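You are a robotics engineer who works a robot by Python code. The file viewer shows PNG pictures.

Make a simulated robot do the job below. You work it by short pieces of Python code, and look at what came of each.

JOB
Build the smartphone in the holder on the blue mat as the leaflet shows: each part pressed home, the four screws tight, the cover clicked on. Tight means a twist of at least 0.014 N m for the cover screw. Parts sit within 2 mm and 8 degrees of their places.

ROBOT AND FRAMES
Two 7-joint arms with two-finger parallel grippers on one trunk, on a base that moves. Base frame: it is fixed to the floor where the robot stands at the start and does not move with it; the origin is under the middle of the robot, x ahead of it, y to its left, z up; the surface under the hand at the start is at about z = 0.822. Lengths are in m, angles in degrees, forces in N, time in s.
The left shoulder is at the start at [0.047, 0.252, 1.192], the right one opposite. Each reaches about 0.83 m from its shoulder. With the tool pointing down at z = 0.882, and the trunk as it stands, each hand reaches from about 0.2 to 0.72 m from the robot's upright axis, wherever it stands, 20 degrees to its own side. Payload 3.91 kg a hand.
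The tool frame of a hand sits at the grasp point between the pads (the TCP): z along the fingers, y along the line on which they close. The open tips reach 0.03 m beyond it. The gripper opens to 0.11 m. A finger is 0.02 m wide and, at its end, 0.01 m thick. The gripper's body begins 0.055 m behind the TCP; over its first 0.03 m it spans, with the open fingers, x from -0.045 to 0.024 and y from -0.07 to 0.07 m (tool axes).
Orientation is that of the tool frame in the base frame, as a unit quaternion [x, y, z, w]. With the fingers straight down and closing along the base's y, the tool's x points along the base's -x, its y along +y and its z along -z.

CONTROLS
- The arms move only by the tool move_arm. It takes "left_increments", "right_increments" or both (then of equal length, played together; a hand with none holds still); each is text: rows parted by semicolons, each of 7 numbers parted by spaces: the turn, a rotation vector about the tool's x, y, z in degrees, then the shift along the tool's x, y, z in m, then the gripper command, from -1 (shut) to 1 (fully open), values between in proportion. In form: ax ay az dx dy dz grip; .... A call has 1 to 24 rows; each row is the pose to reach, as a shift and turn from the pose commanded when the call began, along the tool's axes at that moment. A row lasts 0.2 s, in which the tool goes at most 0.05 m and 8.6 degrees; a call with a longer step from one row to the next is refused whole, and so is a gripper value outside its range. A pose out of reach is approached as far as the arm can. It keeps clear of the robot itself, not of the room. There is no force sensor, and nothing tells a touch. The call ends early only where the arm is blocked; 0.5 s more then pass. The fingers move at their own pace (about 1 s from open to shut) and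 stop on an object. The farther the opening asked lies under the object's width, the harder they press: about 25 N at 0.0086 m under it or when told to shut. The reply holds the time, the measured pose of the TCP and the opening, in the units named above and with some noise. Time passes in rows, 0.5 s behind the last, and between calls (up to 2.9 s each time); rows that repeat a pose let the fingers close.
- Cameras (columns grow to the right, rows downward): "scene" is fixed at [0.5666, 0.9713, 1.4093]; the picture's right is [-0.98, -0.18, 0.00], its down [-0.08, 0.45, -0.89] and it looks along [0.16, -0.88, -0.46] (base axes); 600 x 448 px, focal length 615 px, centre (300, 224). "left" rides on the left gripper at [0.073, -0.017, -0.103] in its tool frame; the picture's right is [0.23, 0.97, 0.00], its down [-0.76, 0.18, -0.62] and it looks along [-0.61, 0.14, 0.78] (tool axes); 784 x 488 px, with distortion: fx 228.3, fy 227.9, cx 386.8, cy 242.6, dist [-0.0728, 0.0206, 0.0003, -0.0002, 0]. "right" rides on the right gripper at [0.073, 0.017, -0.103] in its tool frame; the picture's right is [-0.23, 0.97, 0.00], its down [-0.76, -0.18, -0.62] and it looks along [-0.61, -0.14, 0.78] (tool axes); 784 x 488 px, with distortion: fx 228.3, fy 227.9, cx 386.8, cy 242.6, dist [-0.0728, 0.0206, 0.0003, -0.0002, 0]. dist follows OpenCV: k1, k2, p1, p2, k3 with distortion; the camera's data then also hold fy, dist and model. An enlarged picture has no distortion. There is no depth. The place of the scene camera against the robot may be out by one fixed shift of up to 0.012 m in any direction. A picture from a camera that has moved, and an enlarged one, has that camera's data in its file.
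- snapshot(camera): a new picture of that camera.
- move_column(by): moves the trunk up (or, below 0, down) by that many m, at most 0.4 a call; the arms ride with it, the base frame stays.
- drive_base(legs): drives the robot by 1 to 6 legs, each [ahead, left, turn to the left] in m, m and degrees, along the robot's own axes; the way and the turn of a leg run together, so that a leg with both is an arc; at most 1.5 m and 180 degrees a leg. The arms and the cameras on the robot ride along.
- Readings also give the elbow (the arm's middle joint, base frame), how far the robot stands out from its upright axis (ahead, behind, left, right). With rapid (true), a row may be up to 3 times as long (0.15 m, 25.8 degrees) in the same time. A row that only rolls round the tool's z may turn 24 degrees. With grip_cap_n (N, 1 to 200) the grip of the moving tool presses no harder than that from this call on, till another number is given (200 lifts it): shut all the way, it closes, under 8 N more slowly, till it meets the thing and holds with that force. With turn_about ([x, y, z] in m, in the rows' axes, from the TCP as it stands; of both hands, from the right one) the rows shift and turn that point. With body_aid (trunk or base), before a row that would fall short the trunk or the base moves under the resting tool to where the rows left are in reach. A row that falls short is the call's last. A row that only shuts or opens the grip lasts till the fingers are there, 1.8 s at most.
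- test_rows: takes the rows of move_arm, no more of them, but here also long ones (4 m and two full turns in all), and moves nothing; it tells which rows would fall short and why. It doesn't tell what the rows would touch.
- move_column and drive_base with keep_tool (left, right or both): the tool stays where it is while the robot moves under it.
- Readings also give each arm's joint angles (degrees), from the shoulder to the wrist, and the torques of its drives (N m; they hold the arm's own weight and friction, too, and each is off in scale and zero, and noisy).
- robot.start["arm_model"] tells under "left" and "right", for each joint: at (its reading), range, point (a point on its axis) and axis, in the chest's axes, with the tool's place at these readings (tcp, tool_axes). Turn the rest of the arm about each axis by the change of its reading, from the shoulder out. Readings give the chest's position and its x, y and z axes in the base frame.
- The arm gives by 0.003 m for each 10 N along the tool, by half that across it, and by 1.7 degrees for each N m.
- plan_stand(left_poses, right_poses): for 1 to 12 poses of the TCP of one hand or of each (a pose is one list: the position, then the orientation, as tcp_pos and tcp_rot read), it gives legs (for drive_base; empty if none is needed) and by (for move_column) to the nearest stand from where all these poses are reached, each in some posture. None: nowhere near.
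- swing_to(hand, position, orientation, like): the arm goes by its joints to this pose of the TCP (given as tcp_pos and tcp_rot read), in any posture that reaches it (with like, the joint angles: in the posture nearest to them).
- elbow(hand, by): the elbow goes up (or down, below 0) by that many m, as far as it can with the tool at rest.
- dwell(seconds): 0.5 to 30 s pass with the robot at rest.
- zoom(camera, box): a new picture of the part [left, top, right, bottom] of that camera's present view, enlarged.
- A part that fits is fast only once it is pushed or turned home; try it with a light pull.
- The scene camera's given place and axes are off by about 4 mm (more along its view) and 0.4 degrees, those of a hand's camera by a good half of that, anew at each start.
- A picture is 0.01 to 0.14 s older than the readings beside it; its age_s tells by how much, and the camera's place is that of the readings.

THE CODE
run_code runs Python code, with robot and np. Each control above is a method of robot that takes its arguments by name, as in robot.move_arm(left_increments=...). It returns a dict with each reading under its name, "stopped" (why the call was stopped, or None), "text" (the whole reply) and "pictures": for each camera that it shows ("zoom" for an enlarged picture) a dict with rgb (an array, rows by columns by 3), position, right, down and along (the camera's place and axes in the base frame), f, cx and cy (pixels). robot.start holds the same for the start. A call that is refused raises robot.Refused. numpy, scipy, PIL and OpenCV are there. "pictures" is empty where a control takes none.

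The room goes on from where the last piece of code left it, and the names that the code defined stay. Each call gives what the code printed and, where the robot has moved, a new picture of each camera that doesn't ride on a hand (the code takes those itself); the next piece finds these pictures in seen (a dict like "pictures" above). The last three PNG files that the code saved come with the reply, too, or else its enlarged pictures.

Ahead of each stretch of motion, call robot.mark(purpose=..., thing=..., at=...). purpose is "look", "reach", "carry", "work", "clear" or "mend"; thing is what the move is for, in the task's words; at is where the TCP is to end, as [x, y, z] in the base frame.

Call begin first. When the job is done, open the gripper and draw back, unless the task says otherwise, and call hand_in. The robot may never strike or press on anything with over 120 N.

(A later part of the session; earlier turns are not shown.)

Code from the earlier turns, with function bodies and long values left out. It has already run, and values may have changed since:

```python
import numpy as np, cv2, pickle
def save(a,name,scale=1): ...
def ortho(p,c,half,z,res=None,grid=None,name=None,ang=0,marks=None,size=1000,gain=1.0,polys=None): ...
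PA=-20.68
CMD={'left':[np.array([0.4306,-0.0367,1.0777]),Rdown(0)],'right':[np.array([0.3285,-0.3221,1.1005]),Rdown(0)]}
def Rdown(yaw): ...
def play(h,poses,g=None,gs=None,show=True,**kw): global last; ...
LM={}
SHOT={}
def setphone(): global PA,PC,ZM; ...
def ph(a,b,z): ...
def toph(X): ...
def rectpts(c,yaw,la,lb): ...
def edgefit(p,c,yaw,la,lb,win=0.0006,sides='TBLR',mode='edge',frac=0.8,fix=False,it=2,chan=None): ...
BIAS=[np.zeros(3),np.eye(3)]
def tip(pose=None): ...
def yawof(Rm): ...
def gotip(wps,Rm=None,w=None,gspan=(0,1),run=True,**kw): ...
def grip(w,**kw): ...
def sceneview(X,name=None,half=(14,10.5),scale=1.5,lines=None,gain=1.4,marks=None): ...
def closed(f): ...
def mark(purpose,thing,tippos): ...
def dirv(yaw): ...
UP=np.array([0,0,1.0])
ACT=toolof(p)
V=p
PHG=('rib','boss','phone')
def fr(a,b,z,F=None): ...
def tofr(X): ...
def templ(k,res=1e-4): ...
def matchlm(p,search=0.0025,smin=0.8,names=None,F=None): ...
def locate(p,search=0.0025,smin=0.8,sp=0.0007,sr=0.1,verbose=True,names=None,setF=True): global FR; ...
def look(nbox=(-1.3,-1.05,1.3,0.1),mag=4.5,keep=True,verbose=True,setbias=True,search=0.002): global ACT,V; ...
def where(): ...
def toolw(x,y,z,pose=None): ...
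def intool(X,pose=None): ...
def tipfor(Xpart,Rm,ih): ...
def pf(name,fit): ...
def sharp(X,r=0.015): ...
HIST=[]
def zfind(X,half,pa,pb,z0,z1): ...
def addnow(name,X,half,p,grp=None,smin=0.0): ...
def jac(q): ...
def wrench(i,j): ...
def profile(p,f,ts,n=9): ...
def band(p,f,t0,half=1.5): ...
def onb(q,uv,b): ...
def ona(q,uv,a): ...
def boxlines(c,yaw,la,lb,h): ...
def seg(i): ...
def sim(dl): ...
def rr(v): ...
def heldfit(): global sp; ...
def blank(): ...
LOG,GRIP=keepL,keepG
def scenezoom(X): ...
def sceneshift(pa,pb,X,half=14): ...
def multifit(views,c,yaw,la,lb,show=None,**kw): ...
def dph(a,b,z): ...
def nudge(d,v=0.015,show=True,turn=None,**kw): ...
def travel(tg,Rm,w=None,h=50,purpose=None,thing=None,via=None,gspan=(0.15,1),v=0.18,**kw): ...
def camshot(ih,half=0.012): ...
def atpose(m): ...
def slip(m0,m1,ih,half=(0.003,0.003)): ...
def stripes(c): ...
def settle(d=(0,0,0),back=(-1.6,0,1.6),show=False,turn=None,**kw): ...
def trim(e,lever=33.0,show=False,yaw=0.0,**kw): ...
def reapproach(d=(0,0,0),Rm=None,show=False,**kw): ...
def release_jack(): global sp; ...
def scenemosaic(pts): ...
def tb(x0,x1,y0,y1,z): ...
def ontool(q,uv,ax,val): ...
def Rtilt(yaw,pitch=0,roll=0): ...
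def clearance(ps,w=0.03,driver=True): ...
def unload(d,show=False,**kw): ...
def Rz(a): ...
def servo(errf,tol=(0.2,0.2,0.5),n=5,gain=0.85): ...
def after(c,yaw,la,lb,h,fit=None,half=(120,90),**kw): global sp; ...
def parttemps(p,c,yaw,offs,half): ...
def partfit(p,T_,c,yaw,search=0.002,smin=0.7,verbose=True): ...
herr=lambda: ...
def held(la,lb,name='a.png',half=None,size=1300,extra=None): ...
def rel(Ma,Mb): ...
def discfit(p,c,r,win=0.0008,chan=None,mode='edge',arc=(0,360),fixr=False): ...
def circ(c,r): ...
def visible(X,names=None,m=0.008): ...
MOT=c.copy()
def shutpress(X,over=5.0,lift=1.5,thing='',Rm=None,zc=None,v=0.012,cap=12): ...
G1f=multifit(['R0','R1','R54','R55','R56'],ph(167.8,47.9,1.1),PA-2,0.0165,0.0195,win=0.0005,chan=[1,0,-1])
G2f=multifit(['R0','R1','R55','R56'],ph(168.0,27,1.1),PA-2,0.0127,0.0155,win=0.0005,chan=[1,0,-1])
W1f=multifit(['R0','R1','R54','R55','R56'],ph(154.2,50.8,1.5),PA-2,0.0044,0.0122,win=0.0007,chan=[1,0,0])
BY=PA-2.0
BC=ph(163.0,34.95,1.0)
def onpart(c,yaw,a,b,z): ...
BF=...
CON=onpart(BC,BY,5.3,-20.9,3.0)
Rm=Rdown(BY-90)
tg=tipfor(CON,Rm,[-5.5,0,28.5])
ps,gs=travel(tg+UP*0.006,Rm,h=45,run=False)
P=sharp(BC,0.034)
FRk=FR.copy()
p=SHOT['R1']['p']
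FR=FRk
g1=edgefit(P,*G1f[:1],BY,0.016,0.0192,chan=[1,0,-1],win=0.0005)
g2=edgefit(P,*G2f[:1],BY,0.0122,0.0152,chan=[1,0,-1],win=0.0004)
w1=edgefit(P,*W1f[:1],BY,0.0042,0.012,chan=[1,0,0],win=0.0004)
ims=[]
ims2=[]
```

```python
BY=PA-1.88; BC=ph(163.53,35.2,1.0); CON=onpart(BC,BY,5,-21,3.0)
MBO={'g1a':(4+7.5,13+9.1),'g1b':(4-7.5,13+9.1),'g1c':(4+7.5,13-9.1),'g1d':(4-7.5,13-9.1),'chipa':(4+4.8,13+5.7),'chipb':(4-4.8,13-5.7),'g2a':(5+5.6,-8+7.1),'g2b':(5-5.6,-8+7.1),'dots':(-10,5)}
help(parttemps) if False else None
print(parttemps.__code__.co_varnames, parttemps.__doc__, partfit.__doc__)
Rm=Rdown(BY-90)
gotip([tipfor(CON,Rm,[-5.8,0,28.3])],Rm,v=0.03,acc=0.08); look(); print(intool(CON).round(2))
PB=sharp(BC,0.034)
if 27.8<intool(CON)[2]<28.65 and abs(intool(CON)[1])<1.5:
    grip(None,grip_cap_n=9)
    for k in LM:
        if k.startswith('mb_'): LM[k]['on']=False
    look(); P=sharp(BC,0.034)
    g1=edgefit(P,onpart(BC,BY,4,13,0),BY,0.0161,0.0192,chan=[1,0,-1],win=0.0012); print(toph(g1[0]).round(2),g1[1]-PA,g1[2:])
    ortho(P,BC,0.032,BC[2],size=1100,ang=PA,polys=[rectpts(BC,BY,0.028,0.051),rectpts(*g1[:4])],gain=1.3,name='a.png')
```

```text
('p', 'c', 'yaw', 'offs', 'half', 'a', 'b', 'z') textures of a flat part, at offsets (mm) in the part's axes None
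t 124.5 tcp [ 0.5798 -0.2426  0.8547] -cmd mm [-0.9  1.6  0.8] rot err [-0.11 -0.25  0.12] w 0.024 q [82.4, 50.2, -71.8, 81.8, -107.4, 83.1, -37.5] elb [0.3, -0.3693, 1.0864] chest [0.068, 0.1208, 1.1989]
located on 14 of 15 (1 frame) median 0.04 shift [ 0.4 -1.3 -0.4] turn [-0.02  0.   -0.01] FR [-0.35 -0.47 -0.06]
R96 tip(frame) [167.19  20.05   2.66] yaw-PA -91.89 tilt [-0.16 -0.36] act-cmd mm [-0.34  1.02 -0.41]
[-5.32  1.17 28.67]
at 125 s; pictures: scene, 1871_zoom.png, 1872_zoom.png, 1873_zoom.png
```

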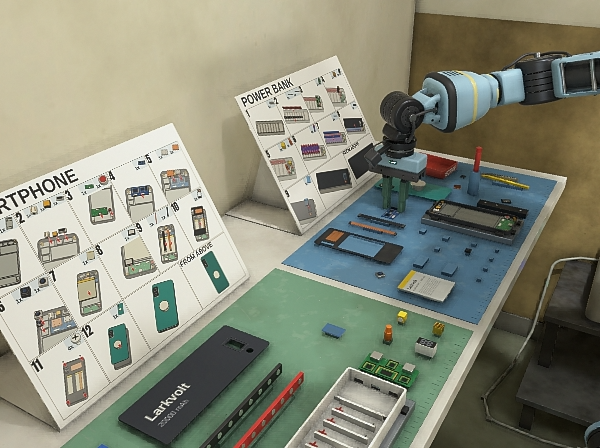

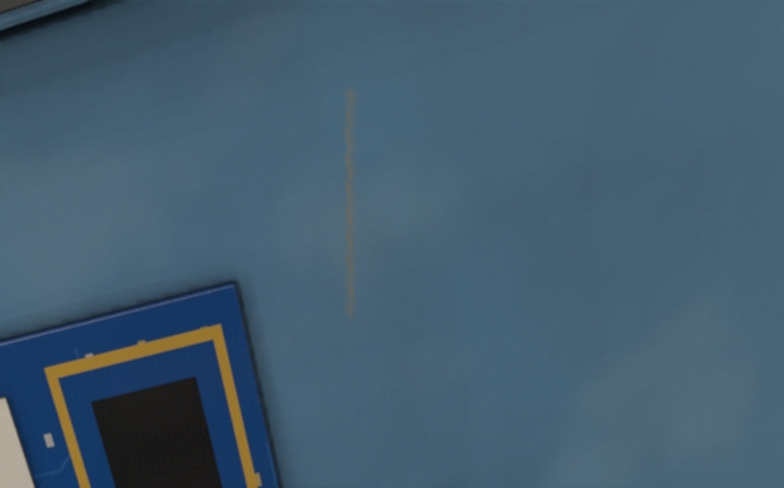

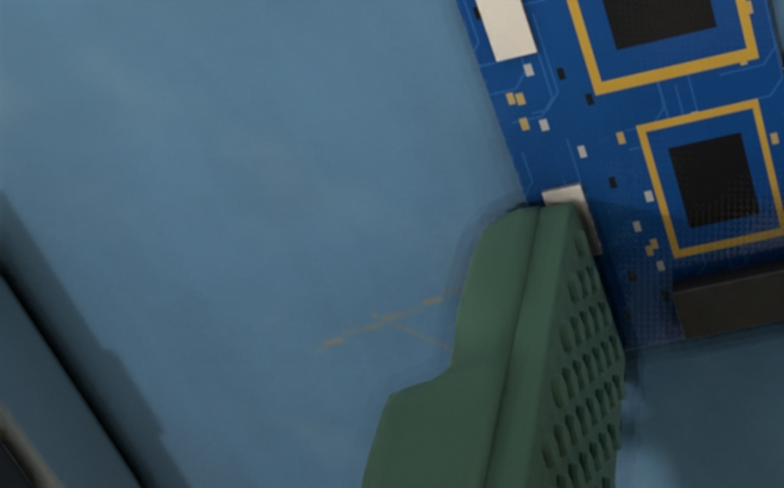

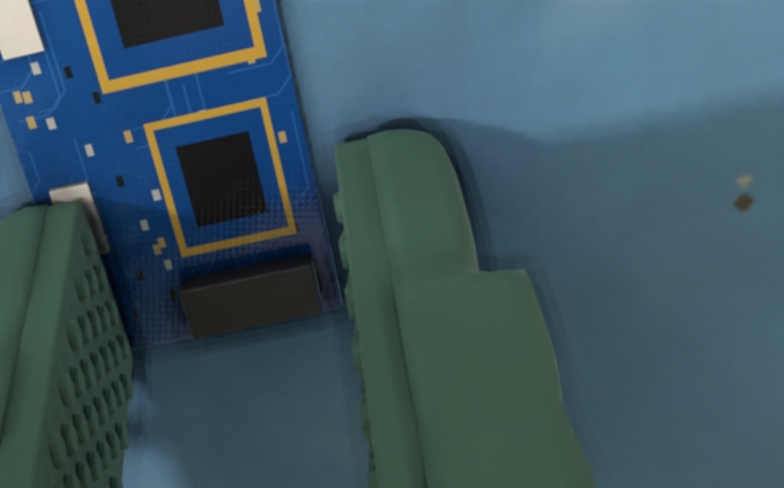

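```python
p,Rc=CMD['right']; d=dph(0.9,0.2,-0.55)
play('right',[(p+d*0.6,Rc),(p+d,Rc),(p+d,Rc)],gs=[GRIP['right'],GRIP['right'],-1.0],grip_cap_n=9)
for k in LM:
    if k.startswith('mb_'): LM[k]['on']=False
look(); P=sharp(BC,0.034)
g1=edgefit(P,onpart(BC,BY,4,13,0),BY,0.0161,0.0192,chan=[1,0,-1],win=0.0008); print(toph(g1[0]).round(2),g1[1]-PA,g1[2:])
ortho(P,BC,0.032,BC[2],size=1100,ang=PA,polys=[rectpts(BC,BY,0.028,0.051),rectpts(*g1[:4])],gain=1.3,name='a.png');
```

```text
t 126.2 tcp [ 0.5807 -0.2437  0.8537] -cmd mm [-0.9  0.6  0.4] rot err [0.05 0.13 0.12] w 0.0136 q [82.5, 49.9, -71.7, 80.9, -107.1, 83.2, -38.3] elb [0.3028, -0.3674, 1.0863] chest [0.068, 0.1209, 1.1989]
located on 7 of 8 (2 frame) median 0.05 shift [-0.9 -0.3 -0.6] turn [-0.01  0.   -0.02] FR [-0.29 -0.24 -0.06]
R97 tip(frame) [168.81  19.57   2.44] yaw-PA -91.82 tilt [ 0.01 -0.14] act-cmd mm [ 0.35  0.24 -0.08]
[168.6   48.05   1.  ] -2.3608588366478003 (np.float64(0.0160767562917852), np.float64(0.019221910444496), np.float64(0.005857415359942358))
at 126 s; pictures: scene, a.png
```

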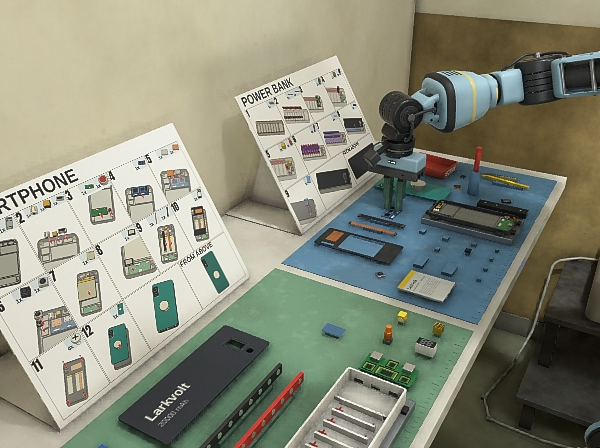

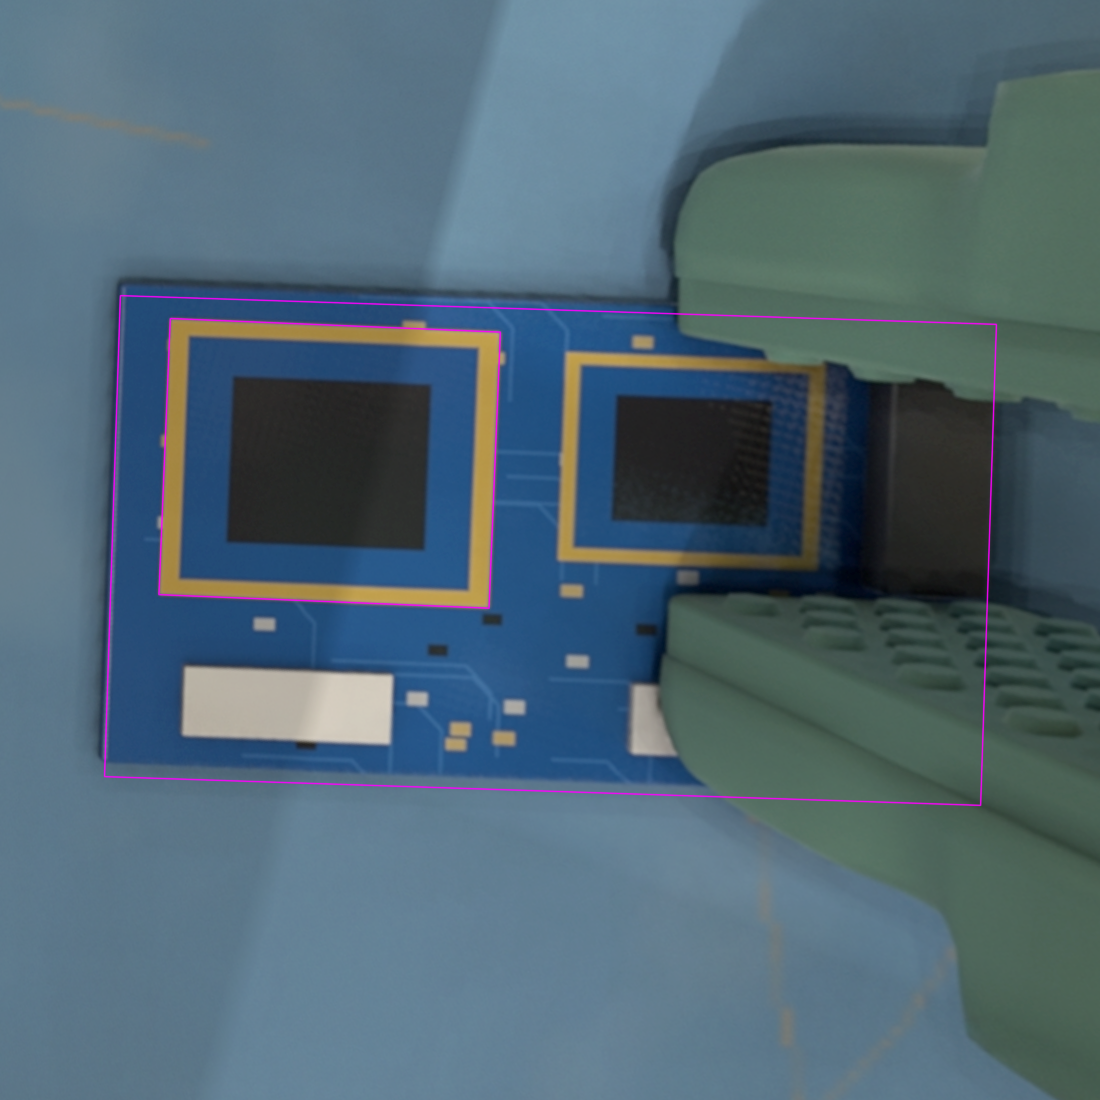

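```python
def mbfit(P,c,yw):
    g1=edgefit(P,onpart(c,yw,4,13,0),yw,0.0161,0.0192,chan=[1,0,-1],win=0.0007)
    g2=edgefit(P,onpart(c,yw,5,-8,0),yw,0.01215,0.01515,chan=[1,0,-1],win=0.0004,sides='LRB')
    y=g1[1]*0.5+0.5*(np.degrees(np.arctan2(*(g1[0]-g2[0])[1::-1]))-90-np.degrees(np.arctan2(1.04,21.06)))
    cc=0.5*(onpart(g1[0],y,-3.97,-12.97,0)+onpart(g2[0],y,-4.95,8.07,0))
    print('  g1 size %.2f x %.2f yaw %.2f; g2 %.2f x %.2f; dist %.2f; yaw %.2f'%(g1[2]*1e3,g1[3]*1e3,g1[1]-PA,g2[2]*1e3,g2[3]*1e3,np.linalg.norm(g1[0]-g2[0])*1e3,y-PA))
    return cc,y
cc,y=mbfit(P,onpart(g1[0],g1[1],-4,-13,0),g1[1]); IH=intool(cc); DY=y-yawof(ACT[1]); print(IH,DY)
M0=camshot(IH,0.03)
FR=np.array([-0.35,-0.47,-0.06])
TGT=(52.5,-8.87); ZT=23.3
Rm=Rdown(PA+FR[2]-DY)
BIAS[0]=np.array([0.0003,0.0007,-0.0002])
tg=tipfor(fr(TGT[0],TGT[1]+0.5,ZT+1.5),Rm,IH); print(tofr(tg))
mark('carry','main board',tipfor(fr(*TGT,21.5),Rm,IH))
travel(tg,Rm,h=42,v=0.15); look()
M1=camshot(IH,0.03); print([slip(M0,M1,IH+o)[0].round(2) for o in ([22,11,0],[22,-3.5,0],[4,-3.5,0],[-1,-1,0])])
P=held(0.028,0.051,size=1300) if False else None
c=toolw(*IH); yw=yawof(ACT[1])+DY; P=sharp(c,0.038); cc,y=mbfit(P,c,yw); print(intool(cc).round(2),y-yawof(ACT[1]),herr().round(2))
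ortho(P,c,0.036,c[2],size=1300,ang=PA,polys=[rectpts(c,yw,0.028,0.051)],gain=1.3,name='a.png');
```

```text
g1 size 16.07 x 19.22 yaw -2.35; g2 12.15 x 15.14; dist 21.07; yaw -2.42
[15.9468 -4.9462 31.4496] 89.3984693200409
[ 57.6134 -24.264   26.2496]
t 128.4 tcp [ 0.4624 -0.2461  0.8768] -cmd mm [ 0.4  0.4 -0.4] rot err [-0.19 -0.05  0.08] w 0.0135 q [76.3, 68.0, -70.5, 111.5, -106.6, 82.8, -27.3] elb [0.2175, -0.4314, 1.1161] chest [0.0681, 0.1208, 1.1989]
located on 17 of 18 (10 frame) median 0.07 shift [-0.7  0.5 -1.1] turn [ 0.03 -0.06 -0.09] FR [-0.12 -0.38 -0.03]
R98 tip(frame) [ 58.76 -24.9   25.82] yaw-PA -89.54 tilt [-0.32 -0.16] act-cmd mm [ 1.33 -0.11 -0.63]
[array([ 0.06, -0.01]), array([0.07, 0.02]), array([0.07, 0.01]), array([ 0.06, -0.  ])]
  g1 size 16.02 x 19.20 yaw -0.11; g2 12.15 x 15.24; dist 21.14; yaw -0.17
[16.   -4.94 31.45] 89.36577640018754 [-1.18  0.13 -0.98]
at 128 s; pictures: scene, a.png
```

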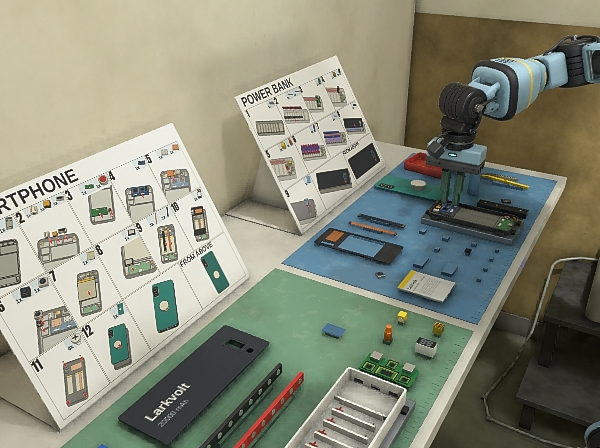

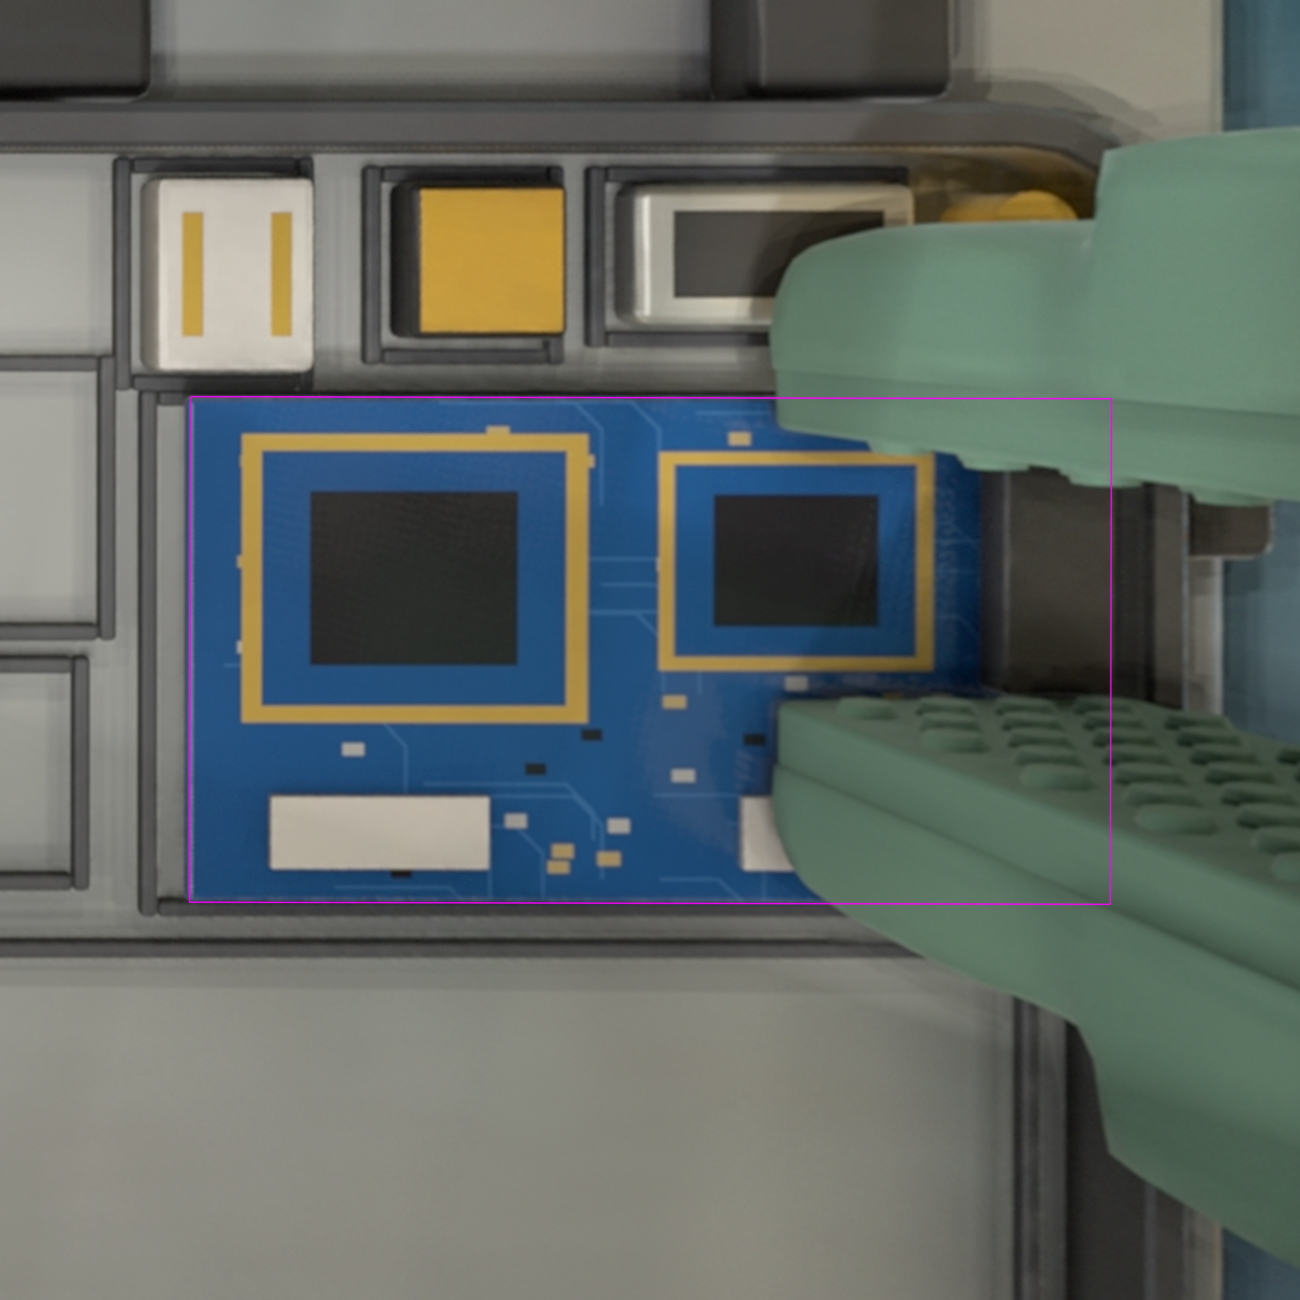

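```python
IH=np.array([15.97,-4.94,31.45]); DY=89.38; ZT=21.7
ok=servo(herr,tol=(0.2,0.2,0.45),n=4); print(ok,'yaw err %.2f'%(PA+FR[2]-yawof(ACT[1])-DY)); where()
c=toolw(*IH); yw=yawof(ACT[1])+DY; P=sharp(c,0.038); cc,y=mbfit(P,c,yw); print(intool(cc).round(2),y-yawof(ACT[1]))
ortho(P,fr(*TGT,17.4),0.036,ZM+0.0174,size=1100,ang=PA,polys=[rectpts(fr(*TGT,17.4),PA+FR[2],0.0296,0.0526)],gain=1.3,name='a.png');
```

```text
err [-1.19  0.11 -2.58] bias [ 1.33 -0.11 -0.63] FR [-0.12 -0.38 -0.03]
  err [ 0.08 -0.4  -0.42] bias [ 1.33  0.48 -0.6 ] FR [-0.1  -0.37 -0.01]
  err [ 0.   -0.2   0.35] bias [ 1.42  0.58 -1.  ] FR [-0.11 -0.37 -0.02]
  err [ 0.03 -0.26 -0.57] bias [ 1.47  0.82 -0.38] FR [-0.13 -0.37 -0.02]
  err [0.24 1.01 0.07] bias [ 0.91 -0.12 -0.54] FR [-0.12 -0.38 -0.02]
False yaw err 0.10
R102 tip(frame) [ 57.34 -25.8   23.17] yaw-PA -89.51 tilt [-0.32 -0.13] act-cmd mm [ 0.91 -0.12 -0.54]
  g1 size 16.02 x 19.22 yaw -0.07; g2 12.15 x 15.22; dist 21.13; yaw -0.14
[15.99 -4.94 31.45] 89.36012480057104
at 131 s; pictures: scene, a.png
```

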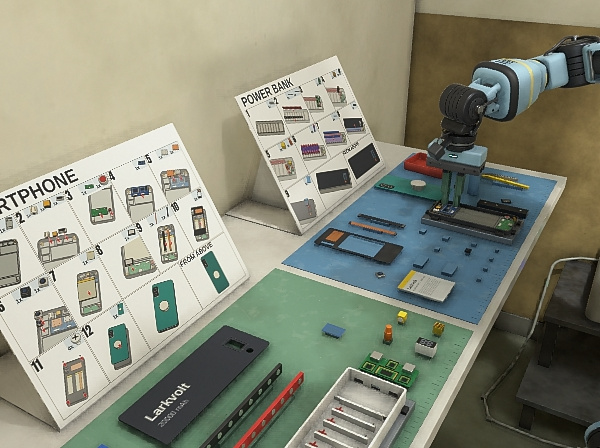

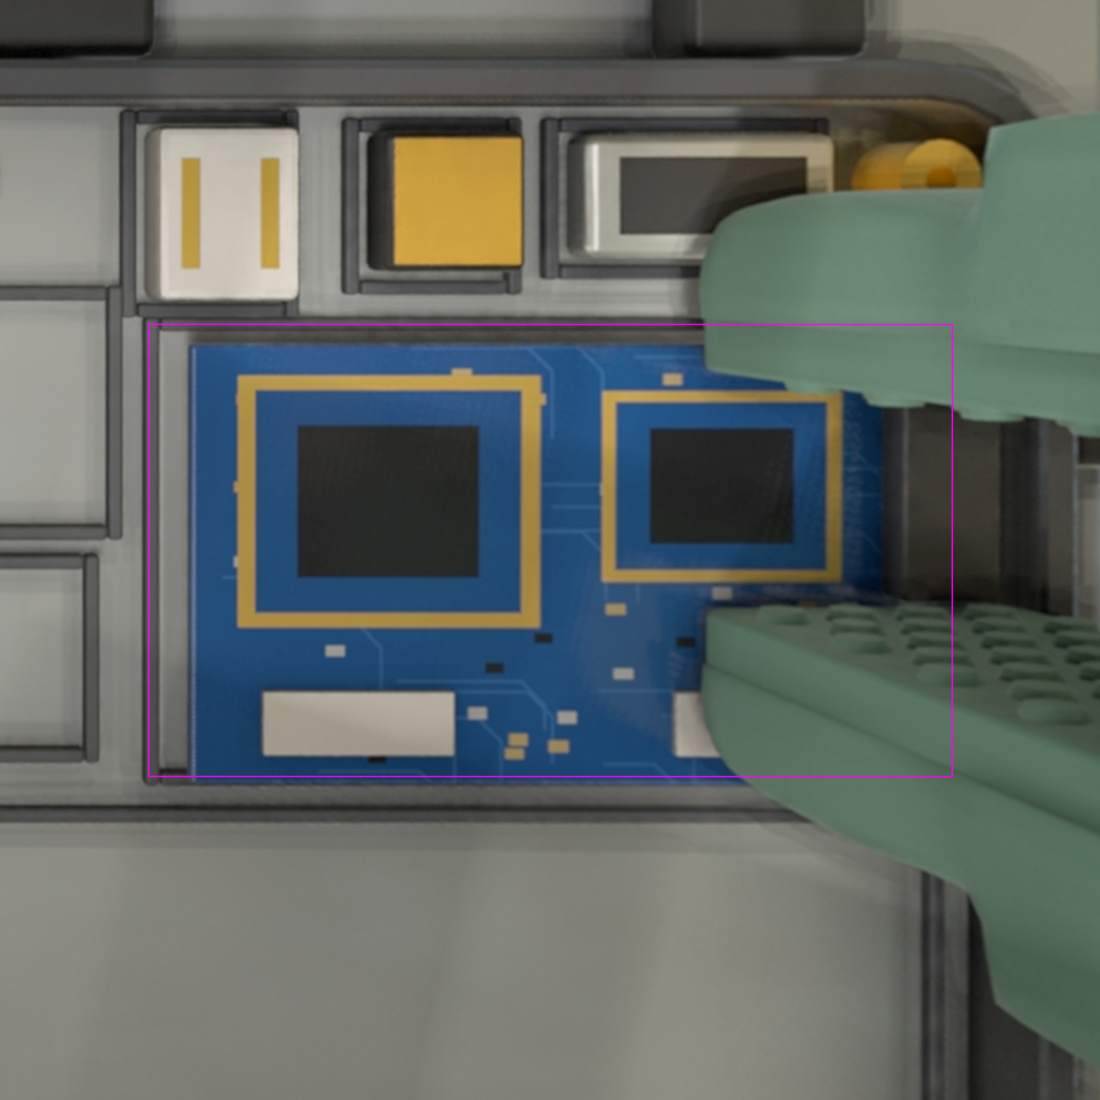

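```python
ok=servo(herr,tol=(0.27,0.27,0.7),n=3,gain=0.8); print(ok,'yaw err %.2f'%(PA+FR[2]-yawof(ACT[1])-DY))
if ok:
    grip(0.0178); look()
    c=fr(*TGT,18.15); P=sharp(c,0.038); cc,y=mbfit(P,c,PA+FR[2]); print(tofr(cc).round(2))
    ortho(P,c,0.036,c[2],size=1100,ang=PA,polys=[rectpts(c,PA+FR[2],0.028,0.051)],gain=1.3,name='a.png')
else: blank()
```

```text
err [0.24 1.01 0.07] bias [ 0.91 -0.12 -0.54] FR [-0.12 -0.38 -0.02]
  err [ 0.43 -0.34 -0.24] bias [ 0.73  0.52 -0.24] FR [-0.12 -0.37 -0.03]
  err [ 0.5  -0.32 -0.23] bias [ 0.43  0.93 -0.24] FR [-0.14 -0.37 -0.02]
  err [-0.22  1.29  0.29] bias [ 0.28 -0.64 -0.8 ] FR [-0.01 -0.43 -0.05]
False yaw err 0.03
at 133 s; pictures: scene, none.png
```

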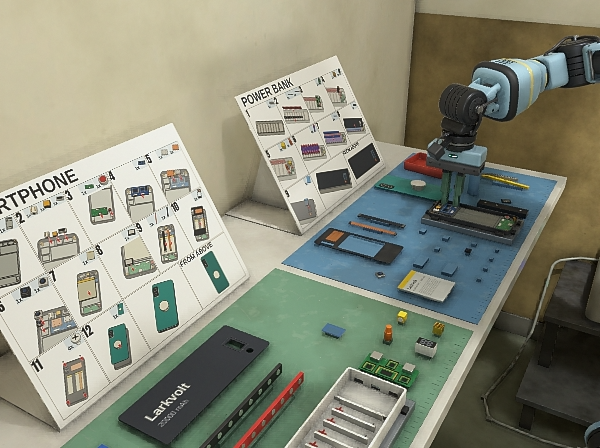

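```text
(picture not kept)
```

```python
nudge(dph(-0.3,0.45,0.1),show=False); look(); e=herr(); print(e.round(2))
if abs(e[0])<0.5 and abs(e[1])<0.7:
    grip(0.0178); look()
    c=fr(*TGT,18.15); P=sharp(c,0.038); cc,y=mbfit(P,c,PA+FR[2]); print(tofr(cc).round(2))
    ortho(P,c,0.036,c[2],size=1100,ang=PA,polys=[rectpts(c,PA+FR[2],0.028,0.051)],gain=1.3,name='a.png')
else: blank()
```

```text
located on 16 of 17 (9 frame) median 0.08 shift [ 0.3  0.5 -0.6] turn [-0.05 -0.05 -0.01] FR [ 0.01 -0.43 -0.04]
R106 tip(frame) [ 57.8  -26.09  22.93] yaw-PA -89.51 tilt [-0.27 -0.18] act-cmd mm [ 0.45 -1.13 -0.88]
[-0.21  1.3   0.3 ]
at 133 s; pictures: scene, none.png
```

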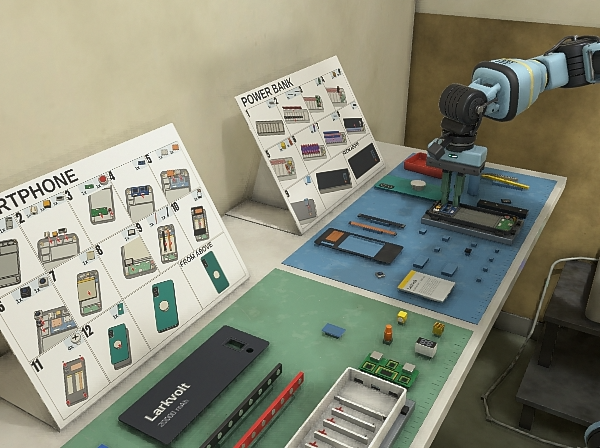

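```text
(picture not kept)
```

```python
nudge(dph(0,0.25,0.5),show=False); look(); e=herr(); print(e.round(2))
if abs(e[0])<0.5 and abs(e[1])<0.7:
    grip(0.0178); look()
    c=fr(*TGT,18.15); P=sharp(c,0.038); cc,y=mbfit(P,c,PA+FR[2]); print(tofr(cc).round(2))
    ortho(P,c,0.036,c[2],size=1100,ang=PA,polys=[rectpts(c,PA+FR[2],0.028,0.051)],gain=1.3,name='a.png')
else: blank()
```

```text
located on 16 of 18 (10 frame) median 0.08 shift [ 0.  -0.5 -0.4] turn [-0.02 -0.06 -0.04] FR [-0.13 -0.33 -0.02]
R107 tip(frame) [ 57.46 -25.64  23.83] yaw-PA -89.52 tilt [-0.33 -0.12] act-cmd mm [ 0.16 -0.64 -0.48]
[ 0.11  0.85 -0.58]
at 134 s; pictures: scene, none.png
```

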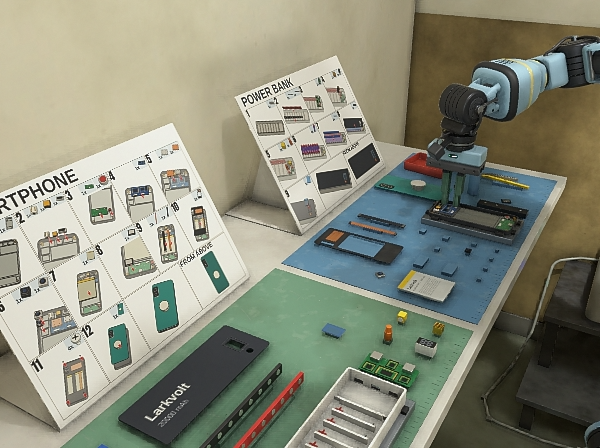

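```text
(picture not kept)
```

```python
nudge(dph(0,0.3,-0.2),show=False); look(); e=herr(); print(e.round(2))
if abs(e[0])<0.6 and abs(e[1])<1.0:
    grip(0.0178); look()
    c=fr(*TGT,18.15); P=sharp(c,0.038); cc,y=mbfit(P,c,PA+FR[2]); print(tofr(cc).round(2))
    ortho(P,c,0.036,c[2],size=1100,ang=PA,polys=[rectpts(c,PA+FR[2],0.028,0.051)],gain=1.3,name='a.png')
else: blank()
```

```text
located on 15 of 17 (10 frame) median 0.07 shift [ 0.1 -0.1 -0.4] turn [ 0.04 -0.05 -0.06] FR [-0.16 -0.32 -0.03]
R108 tip(frame) [ 57.48 -25.66  23.09] yaw-PA -89.52 tilt [-0.33 -0.12] act-cmd mm [ 0.04 -0.93 -1.02]
[0.09 0.87 0.16]
t 135.0 tcp [ 0.4616 -0.247   0.8742] -cmd mm [-0.3 -1.1 -0.7] rot err [-0.1   0.01 -0.01] w 0.0174 q [75.9, 68.1, -70.5, 111.6, -106.8, 82.5, -27.2] elb [0.2177, -0.4289, 1.1121] chest [0.0681, 0.1208, 1.1989]
located on 16 of 17 (10 frame) median 0.07 shift [ 0.1 -0.1 -0.5] turn [ 0.05 -0.06 -0.06] FR [-0.1  -0.32 -0.01]
R109 tip(frame) [ 57.46 -25.66  22.98] yaw-PA -89.52 tilt [-0.32 -0.13] act-cmd mm [ 0.08 -0.93 -1.12]
  g1 size 16.19 x 19.32 yaw -0.12; g2 12.16 x 15.15; dist 20.75; yaw -0.26
[52.48 -8.93 18.15]
at 135 s; pictures: scene, a.png
```

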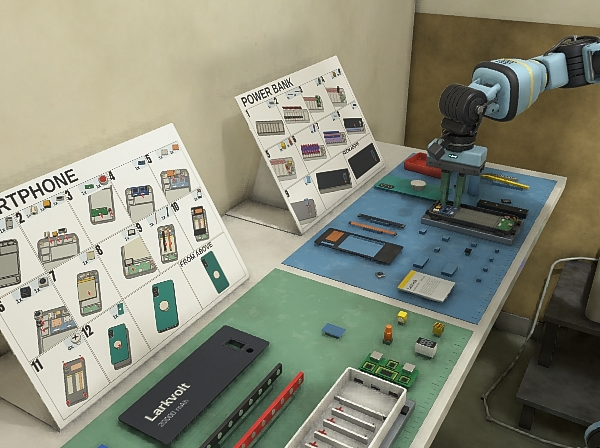

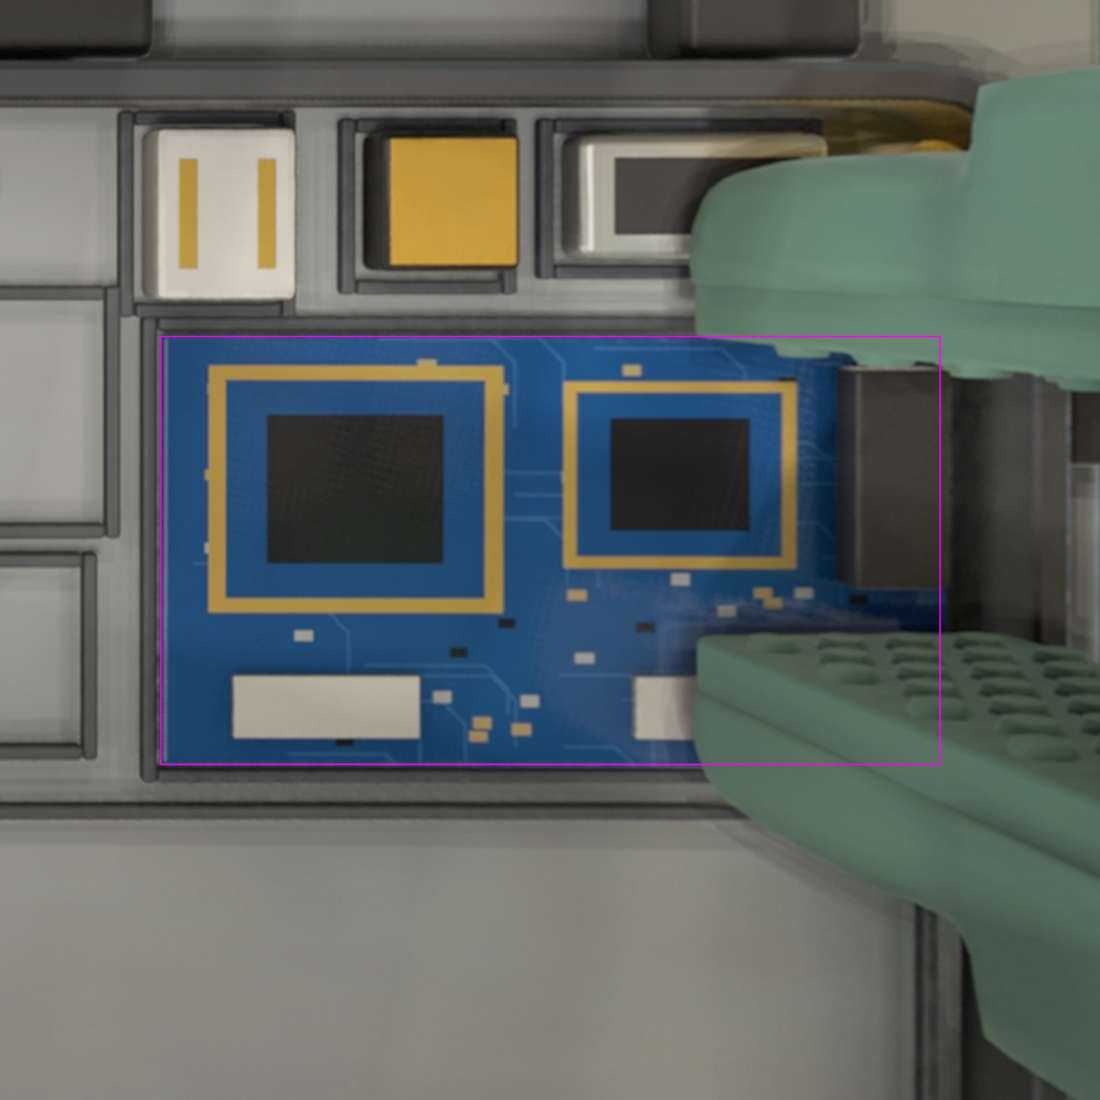

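```python
yw=PA+FR[2]
g1=edgefit(P,fr(56.5,3.85,18.15),yw,0.0161,0.0192,chan=[1,0,-1],win=0.0004); pf('g1',g1)
g2=edgefit(P,fr(57.5,-17.35,18.15),yw,0.01215,0.01515,chan=[1,0,-1],win=0.0004); pf('g2',g2)
w1=edgefit(P,fr(42.5,5.9,18.75),yw,0.004,0.012,chan=[1,0,0],win=0.0006); pf('w1',w1)
ortho(P,fr(57.5,-29.87,21.1),0.012,ZM+0.0211,size=800,ang=PA,polys=[rectpts(fr(57.5,-29.87,21.1),yw,0.014,0.006)],gain=1.8,name='a.png')
sceneview(fr(50,-10,18),'b.png',half=(16,10),scale=1.9,lines=[closed(rectpts(fr(*TGT,18.15),yw,0.028,0.051)),closed(rectpts(fr(42.5,-17.87,18.75),yw,0.004,0.008)),closed(rectpts(fr(42.5,6.13,18.75),yw,0.004,0.012))]);
```

```text
g1 fr [56.51  3.87 18.15] yaw-PA -0.12 size 16.19 x 19.32 res 0.001
g2 fr [ 57.43 -17.34  18.15] yaw-PA -0.11 size 12.25 x 15.28 res 0.000
w1 fr [42.38  5.97 18.75] yaw-PA -0.05 size 4.08 x 12.16 res 0.000
at 135 s; pictures: a.png, b.png
```

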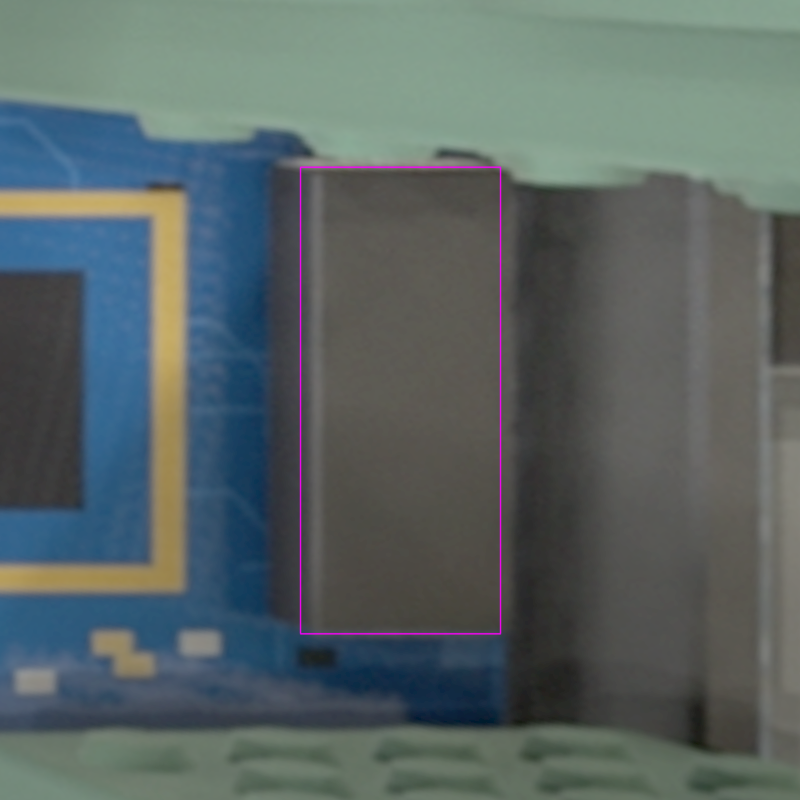

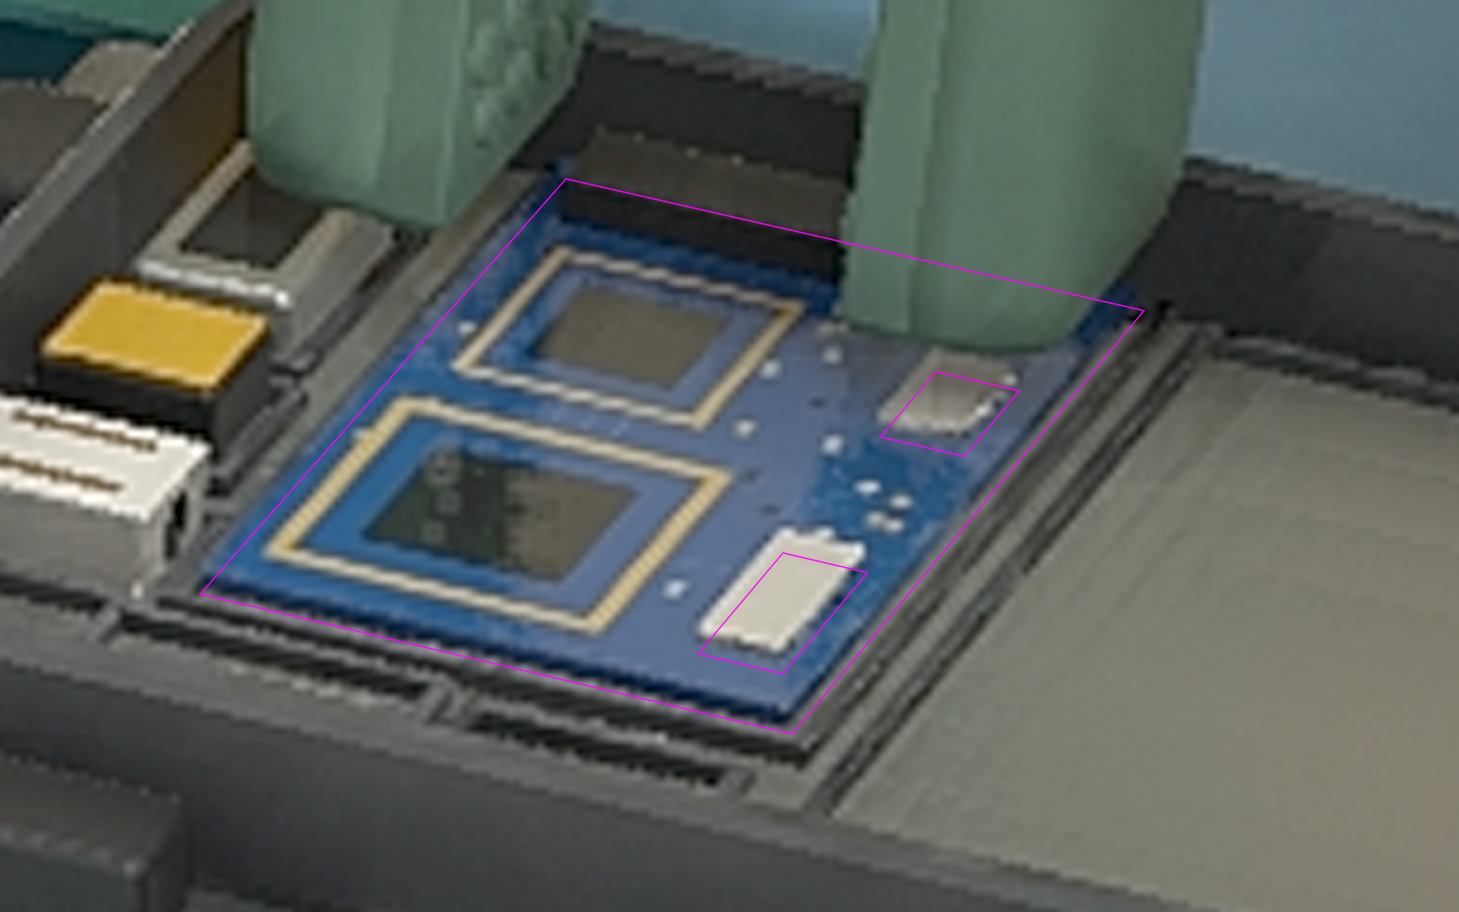

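```python
for h in HIST:
    r=LOG[h['log']-1]['r']; t=toph(tip(h['act'])); d=(h['act'][0]-h['cmd'][0])*1000
    print(h['n'],'in' if h['n'] in SHOT else '--','t %.1f'%r['clock'],t.round(2),'yaw %.1f'%(yawof(h['act'][1])-PA),'w %.1f'%(r['right_width']*1000),'dz %.1f'%d[2]) if int(h['n'][1:])<56 else None
```

```text
R8 in t 18.7 [68.65 -1.08 19.04] yaw -0.1 w 7.8 dz -0.5
R9 in t 19.2 [68.62 -1.05 19.02] yaw -0.0 w 7.8 dz 1.4
R10 in t 19.8 [68.57 -1.02 18.98] yaw -0.0 w 7.8 dz 3.4
R11 in t 20.7 [68.32 -0.01 19.04] yaw 0.0 w 12.9 dz 1.9
R12 in t 22.1 [68.89 -1.49 31.17] yaw 0.0 w 0.0 dz -0.9
R13 in t 23.9 [69.26 -1.06 23.49] yaw 0.0 w 0.0 dz 0.5
R14 in t 24.9 [70.65 -1.33 22.26] yaw 0.1 w 0.0 dz -0.7
R15 in t 25.7 [71.46 -0.7  22.01] yaw 0.0 w 0.0 dz 3.2
R16 in t 27.0 [70.21 -1.49 24.14] yaw 0.1 w 14.0 dz -0.9
R17 in t 29.7 [69.13 -1.01 22.02] yaw 0.1 w 8.2 dz -0.8
R18 in t 31.4 [69.15 -1.13 22.33] yaw 0.1 w 8.1 dz -0.1
R19 in t 32.2 [68.82 -0.3  20.71] yaw 0.0 w 8.1 dz 1.0
R20 in t 33.3 [69.14 -0.9  20.75] yaw 0.1 w 8.1 dz -0.8
R21 in t 34.2 [69.87 -0.44 19.31] yaw 0.0 w 8.1 dz 0.1
R22 in t 35.1 [69.91 -0.38 18.99] yaw 0.0 w 8.2 dz 6.6
R23 in t 36.9 [68.98 -0.7  20.11] yaw -0.0 w 8.8 dz -0.8
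R24 in t 39.4 [69.91 -0.27 18.93] yaw -0.1 w 7.8 dz 10.6
R25 in t 41.8 [69.67 -0.76 24.34] yaw -0.0 w 0.1 dz -0.5
R26 in t 43.1 [70.21 -0.23 21.67] yaw -0.0 w 0.1 dz 12.1
R27 in t 44.8 [69.64 -0.75 20.71] yaw -0.0 w 12.8 dz 0.1
R28 in t 46.0 [69.67 -0.68 22.01] yaw -0.0 w 8.8 dz -0.4
R29 in t 46.9 [69.75 -0.82 20.85] yaw -0.1 w 14.8 dz 0.1
R30 in t 49.5 [-80.02 165.37  11.62] yaw -0.1 w 17.9 dz 0.6
R31 in t 51.4 [-80.02 165.45  10.03] yaw -0.1 w 8.5 dz 0.2
R32 in t 54.1 [69.89 13.78 23.53] yaw -0.0 w 8.5 dz -0.2
R33 in t 54.9 [69.13 13.83 22.79] yaw -0.0 w 8.5 dz -0.3
R34 in t 55.2 [69.21 13.82 22.88] yaw -0.0 w 8.5 dz -0.2
R35 in t 55.5 [69.25 13.87 22.9 ] yaw -0.0 w 8.5 dz -0.2
R36 in t 55.8 [69.23 13.91 22.9 ] yaw -0.0 w 8.5 dz -0.2
R37 in t 56.3 [69.95 14.44 22.8 ] yaw -0.0 w 8.5 dz -0.3
R38 in t 57.4 [70.06 13.54 22.86] yaw -0.0 w 8.5 dz -0.3
R39 in t 58.4 [69.02 14.22 22.67] yaw -0.0 w 8.5 dz -0.5
R40 in t 58.8 [68.96 14.06 22.46] yaw -0.0 w 8.5 dz -0.7
R41 in t 60.4 [70.12 14.47 23.06] yaw 0.4 w 8.5 dz -0.4
R42 in t 62.1 [69.77 14.07 22.92] yaw 0.4 w 8.5 dz -0.4
R43 in t 63.6 [69.92 14.14 22.84] yaw 0.4 w 8.5 dz -0.5
R44 in t 63.9 [69.74 14.13 22.88] yaw 0.4 w 8.5 dz -0.4
R45 in t 64.5 [69.72 14.03 22.98] yaw 0.4 w 13.2 dz -0.3
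R46 in t 66.5 [69.41 14.83 22.32] yaw 0.4 w 0.0 dz 6.2
R47 in t 69.7 [   6.08 -133.54    2.9 ] yaw -59.6 w 23.0 dz -0.4
R48 in t 71.1 [   7.69 -133.35    2.65] yaw -60.0 w 15.8 dz 0.1
R49 in t 74.5 [ 71.82 -17.4   23.29] yaw 0.2 w 15.8 dz -0.5
R50 in t 74.8 [ 71.7 -17.1  23.4] yaw 0.2 w 15.8 dz -0.4
R51 in t 75.6 [ 72.31 -16.75  23.51] yaw 0.2 w 15.8 dz -0.3
R52 in t 75.9 [ 72.16 -16.8   23.43] yaw 0.2 w 15.8 dz -0.1
R53 in t 76.2 [ 72.1  -16.89  23.38] yaw 0.2 w 15.8 dz -0.2
R54 in t 76.8 [ 72.4  -16.77  23.47] yaw 0.2 w 19.8 dz -0.1
R55 in t 78.4 [ 69.83 -17.21  23.84] yaw -0.0 w 0.0 dz -0.4
at 135 s; pictures: none, as the robot has not moved
```

```python
def fo(n,a,b,z,half=0.009,size=360,rect=None):
    p=SHOT[n]['p'] if isinstance(n,str) else n; F=p.get('FR',FR); X=fr(a,b,z,F)
    im=ortho(p,X,half,X[2],size=size,ang=PA+F[2],polys=[rectpts(X,PA+F[2],rect[0]/1e3,rect[1]/1e3)] if rect else None,gain=1.3)
    cv2.putText(im,n if isinstance(n,str) else 'now',(5,20),0,0.7,(255,255,0),2); return im
r1=np.hstack([fo(n,74.5,13.6,22.4,rect=(10,9)) for n in ['R45','R49','R53','R55','R109']])
r2=np.hstack([fo(n,75.5,-17.4,21.4,half=0.011,rect=(8,16)) for n in ['R54','R55','R95','R98','R109']])
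r3=np.hstack([fo(n,75,-0.9,21.9,rect=(8,8)) for n in ['R29','R45','R53','R55','R109']])
save(np.vstack([r1,r2,r3]),'a.png')
for n in ('R78','R79','R93'):
    p=SHOT[n]['p']; FRk=FR.copy(); FR=p['FR'].copy()
    for z in ([10.74] if n!='R93' else [20.85,21.3,21.8]):
        X=MOT if n!='R93' else fr(-62,-30.8,z); X=np.r_[X[:2],ZM+z/1e3]
        f=discfit(p,X,0.00345,chan=[1,-0.5,-0.5],win=0.0008); print(n,tofr(f[0]).round(2),round(f[1]*1e3,3),round(f[2],3))
    FR=FRk
```

```text
Traceback (most recent call last):
  File "code132", line 5, in <module>
    r1=np.hstack([fo(n,74.5,13.6,22.4,rect=(10,9)) for n in ['R45','R49','R53','R55','R109']])
                  ~~^^^^^^^^^^^^^^^^^^^^^^^^^^^^^^
  File "code132", line 2, in fo
    p=SHOT[n]['p'] if isinstance(n,str) else n; F=p.get('FR',FR); X=fr(a,b,z,F)
      ~~~~^^^
KeyError: 'R109'
at 135 s; pictures: none, as the robot has not moved
```

```python
V['FR']=FR.copy(); P['FR']=FR.copy()
r1=np.hstack([fo(n,74.5,13.6,22.4,rect=(10,9)) for n in ['R45','R49','R53','R55',P]])
r2=np.hstack([fo(n,75.5,-17.4,21.4,half=0.011,rect=(8,16)) for n in ['R54','R55','R56','R95',P]])
r3=np.hstack([fo(n,75,-0.9,21.9,rect=(8,8)) for n in ['R29','R45','R53','R55',P]])
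save(np.vstack([r1,r2,r3]),'a.png')
for n in ('R78','R79','R93'):
    p=SHOT[n]['p']; FRk=FR.copy(); FR=p['FR'].copy()
    for z in ([10.74] if n!='R93' else [20.85,21.3,21.8]):
        X=MOT if n!='R93' else fr(-62,-30.8,z); X=np.r_[X[:2],ZM+z/1e3]
        f=discfit(p,X,0.00345,chan=[1,-0.5,-0.5],win=0.0008); print(n,tofr(f[0]).round(2),round(f[1]*1e3,3),round(f[2],3))
    FR=FRk
```

```text
R78 [-74.64 205.41  10.74] 3.413 0.02
R79 [-74.63 205.41  10.74] 3.423 0.02
R93 [-61.61 -30.8   20.85] 3.412 0.02
R93 [-61.85 -30.74  21.3 ] 3.401 0.02
R93 [-62.12 -30.68  21.8 ] 3.388 0.019
at 135 s; pictures: a.png
```

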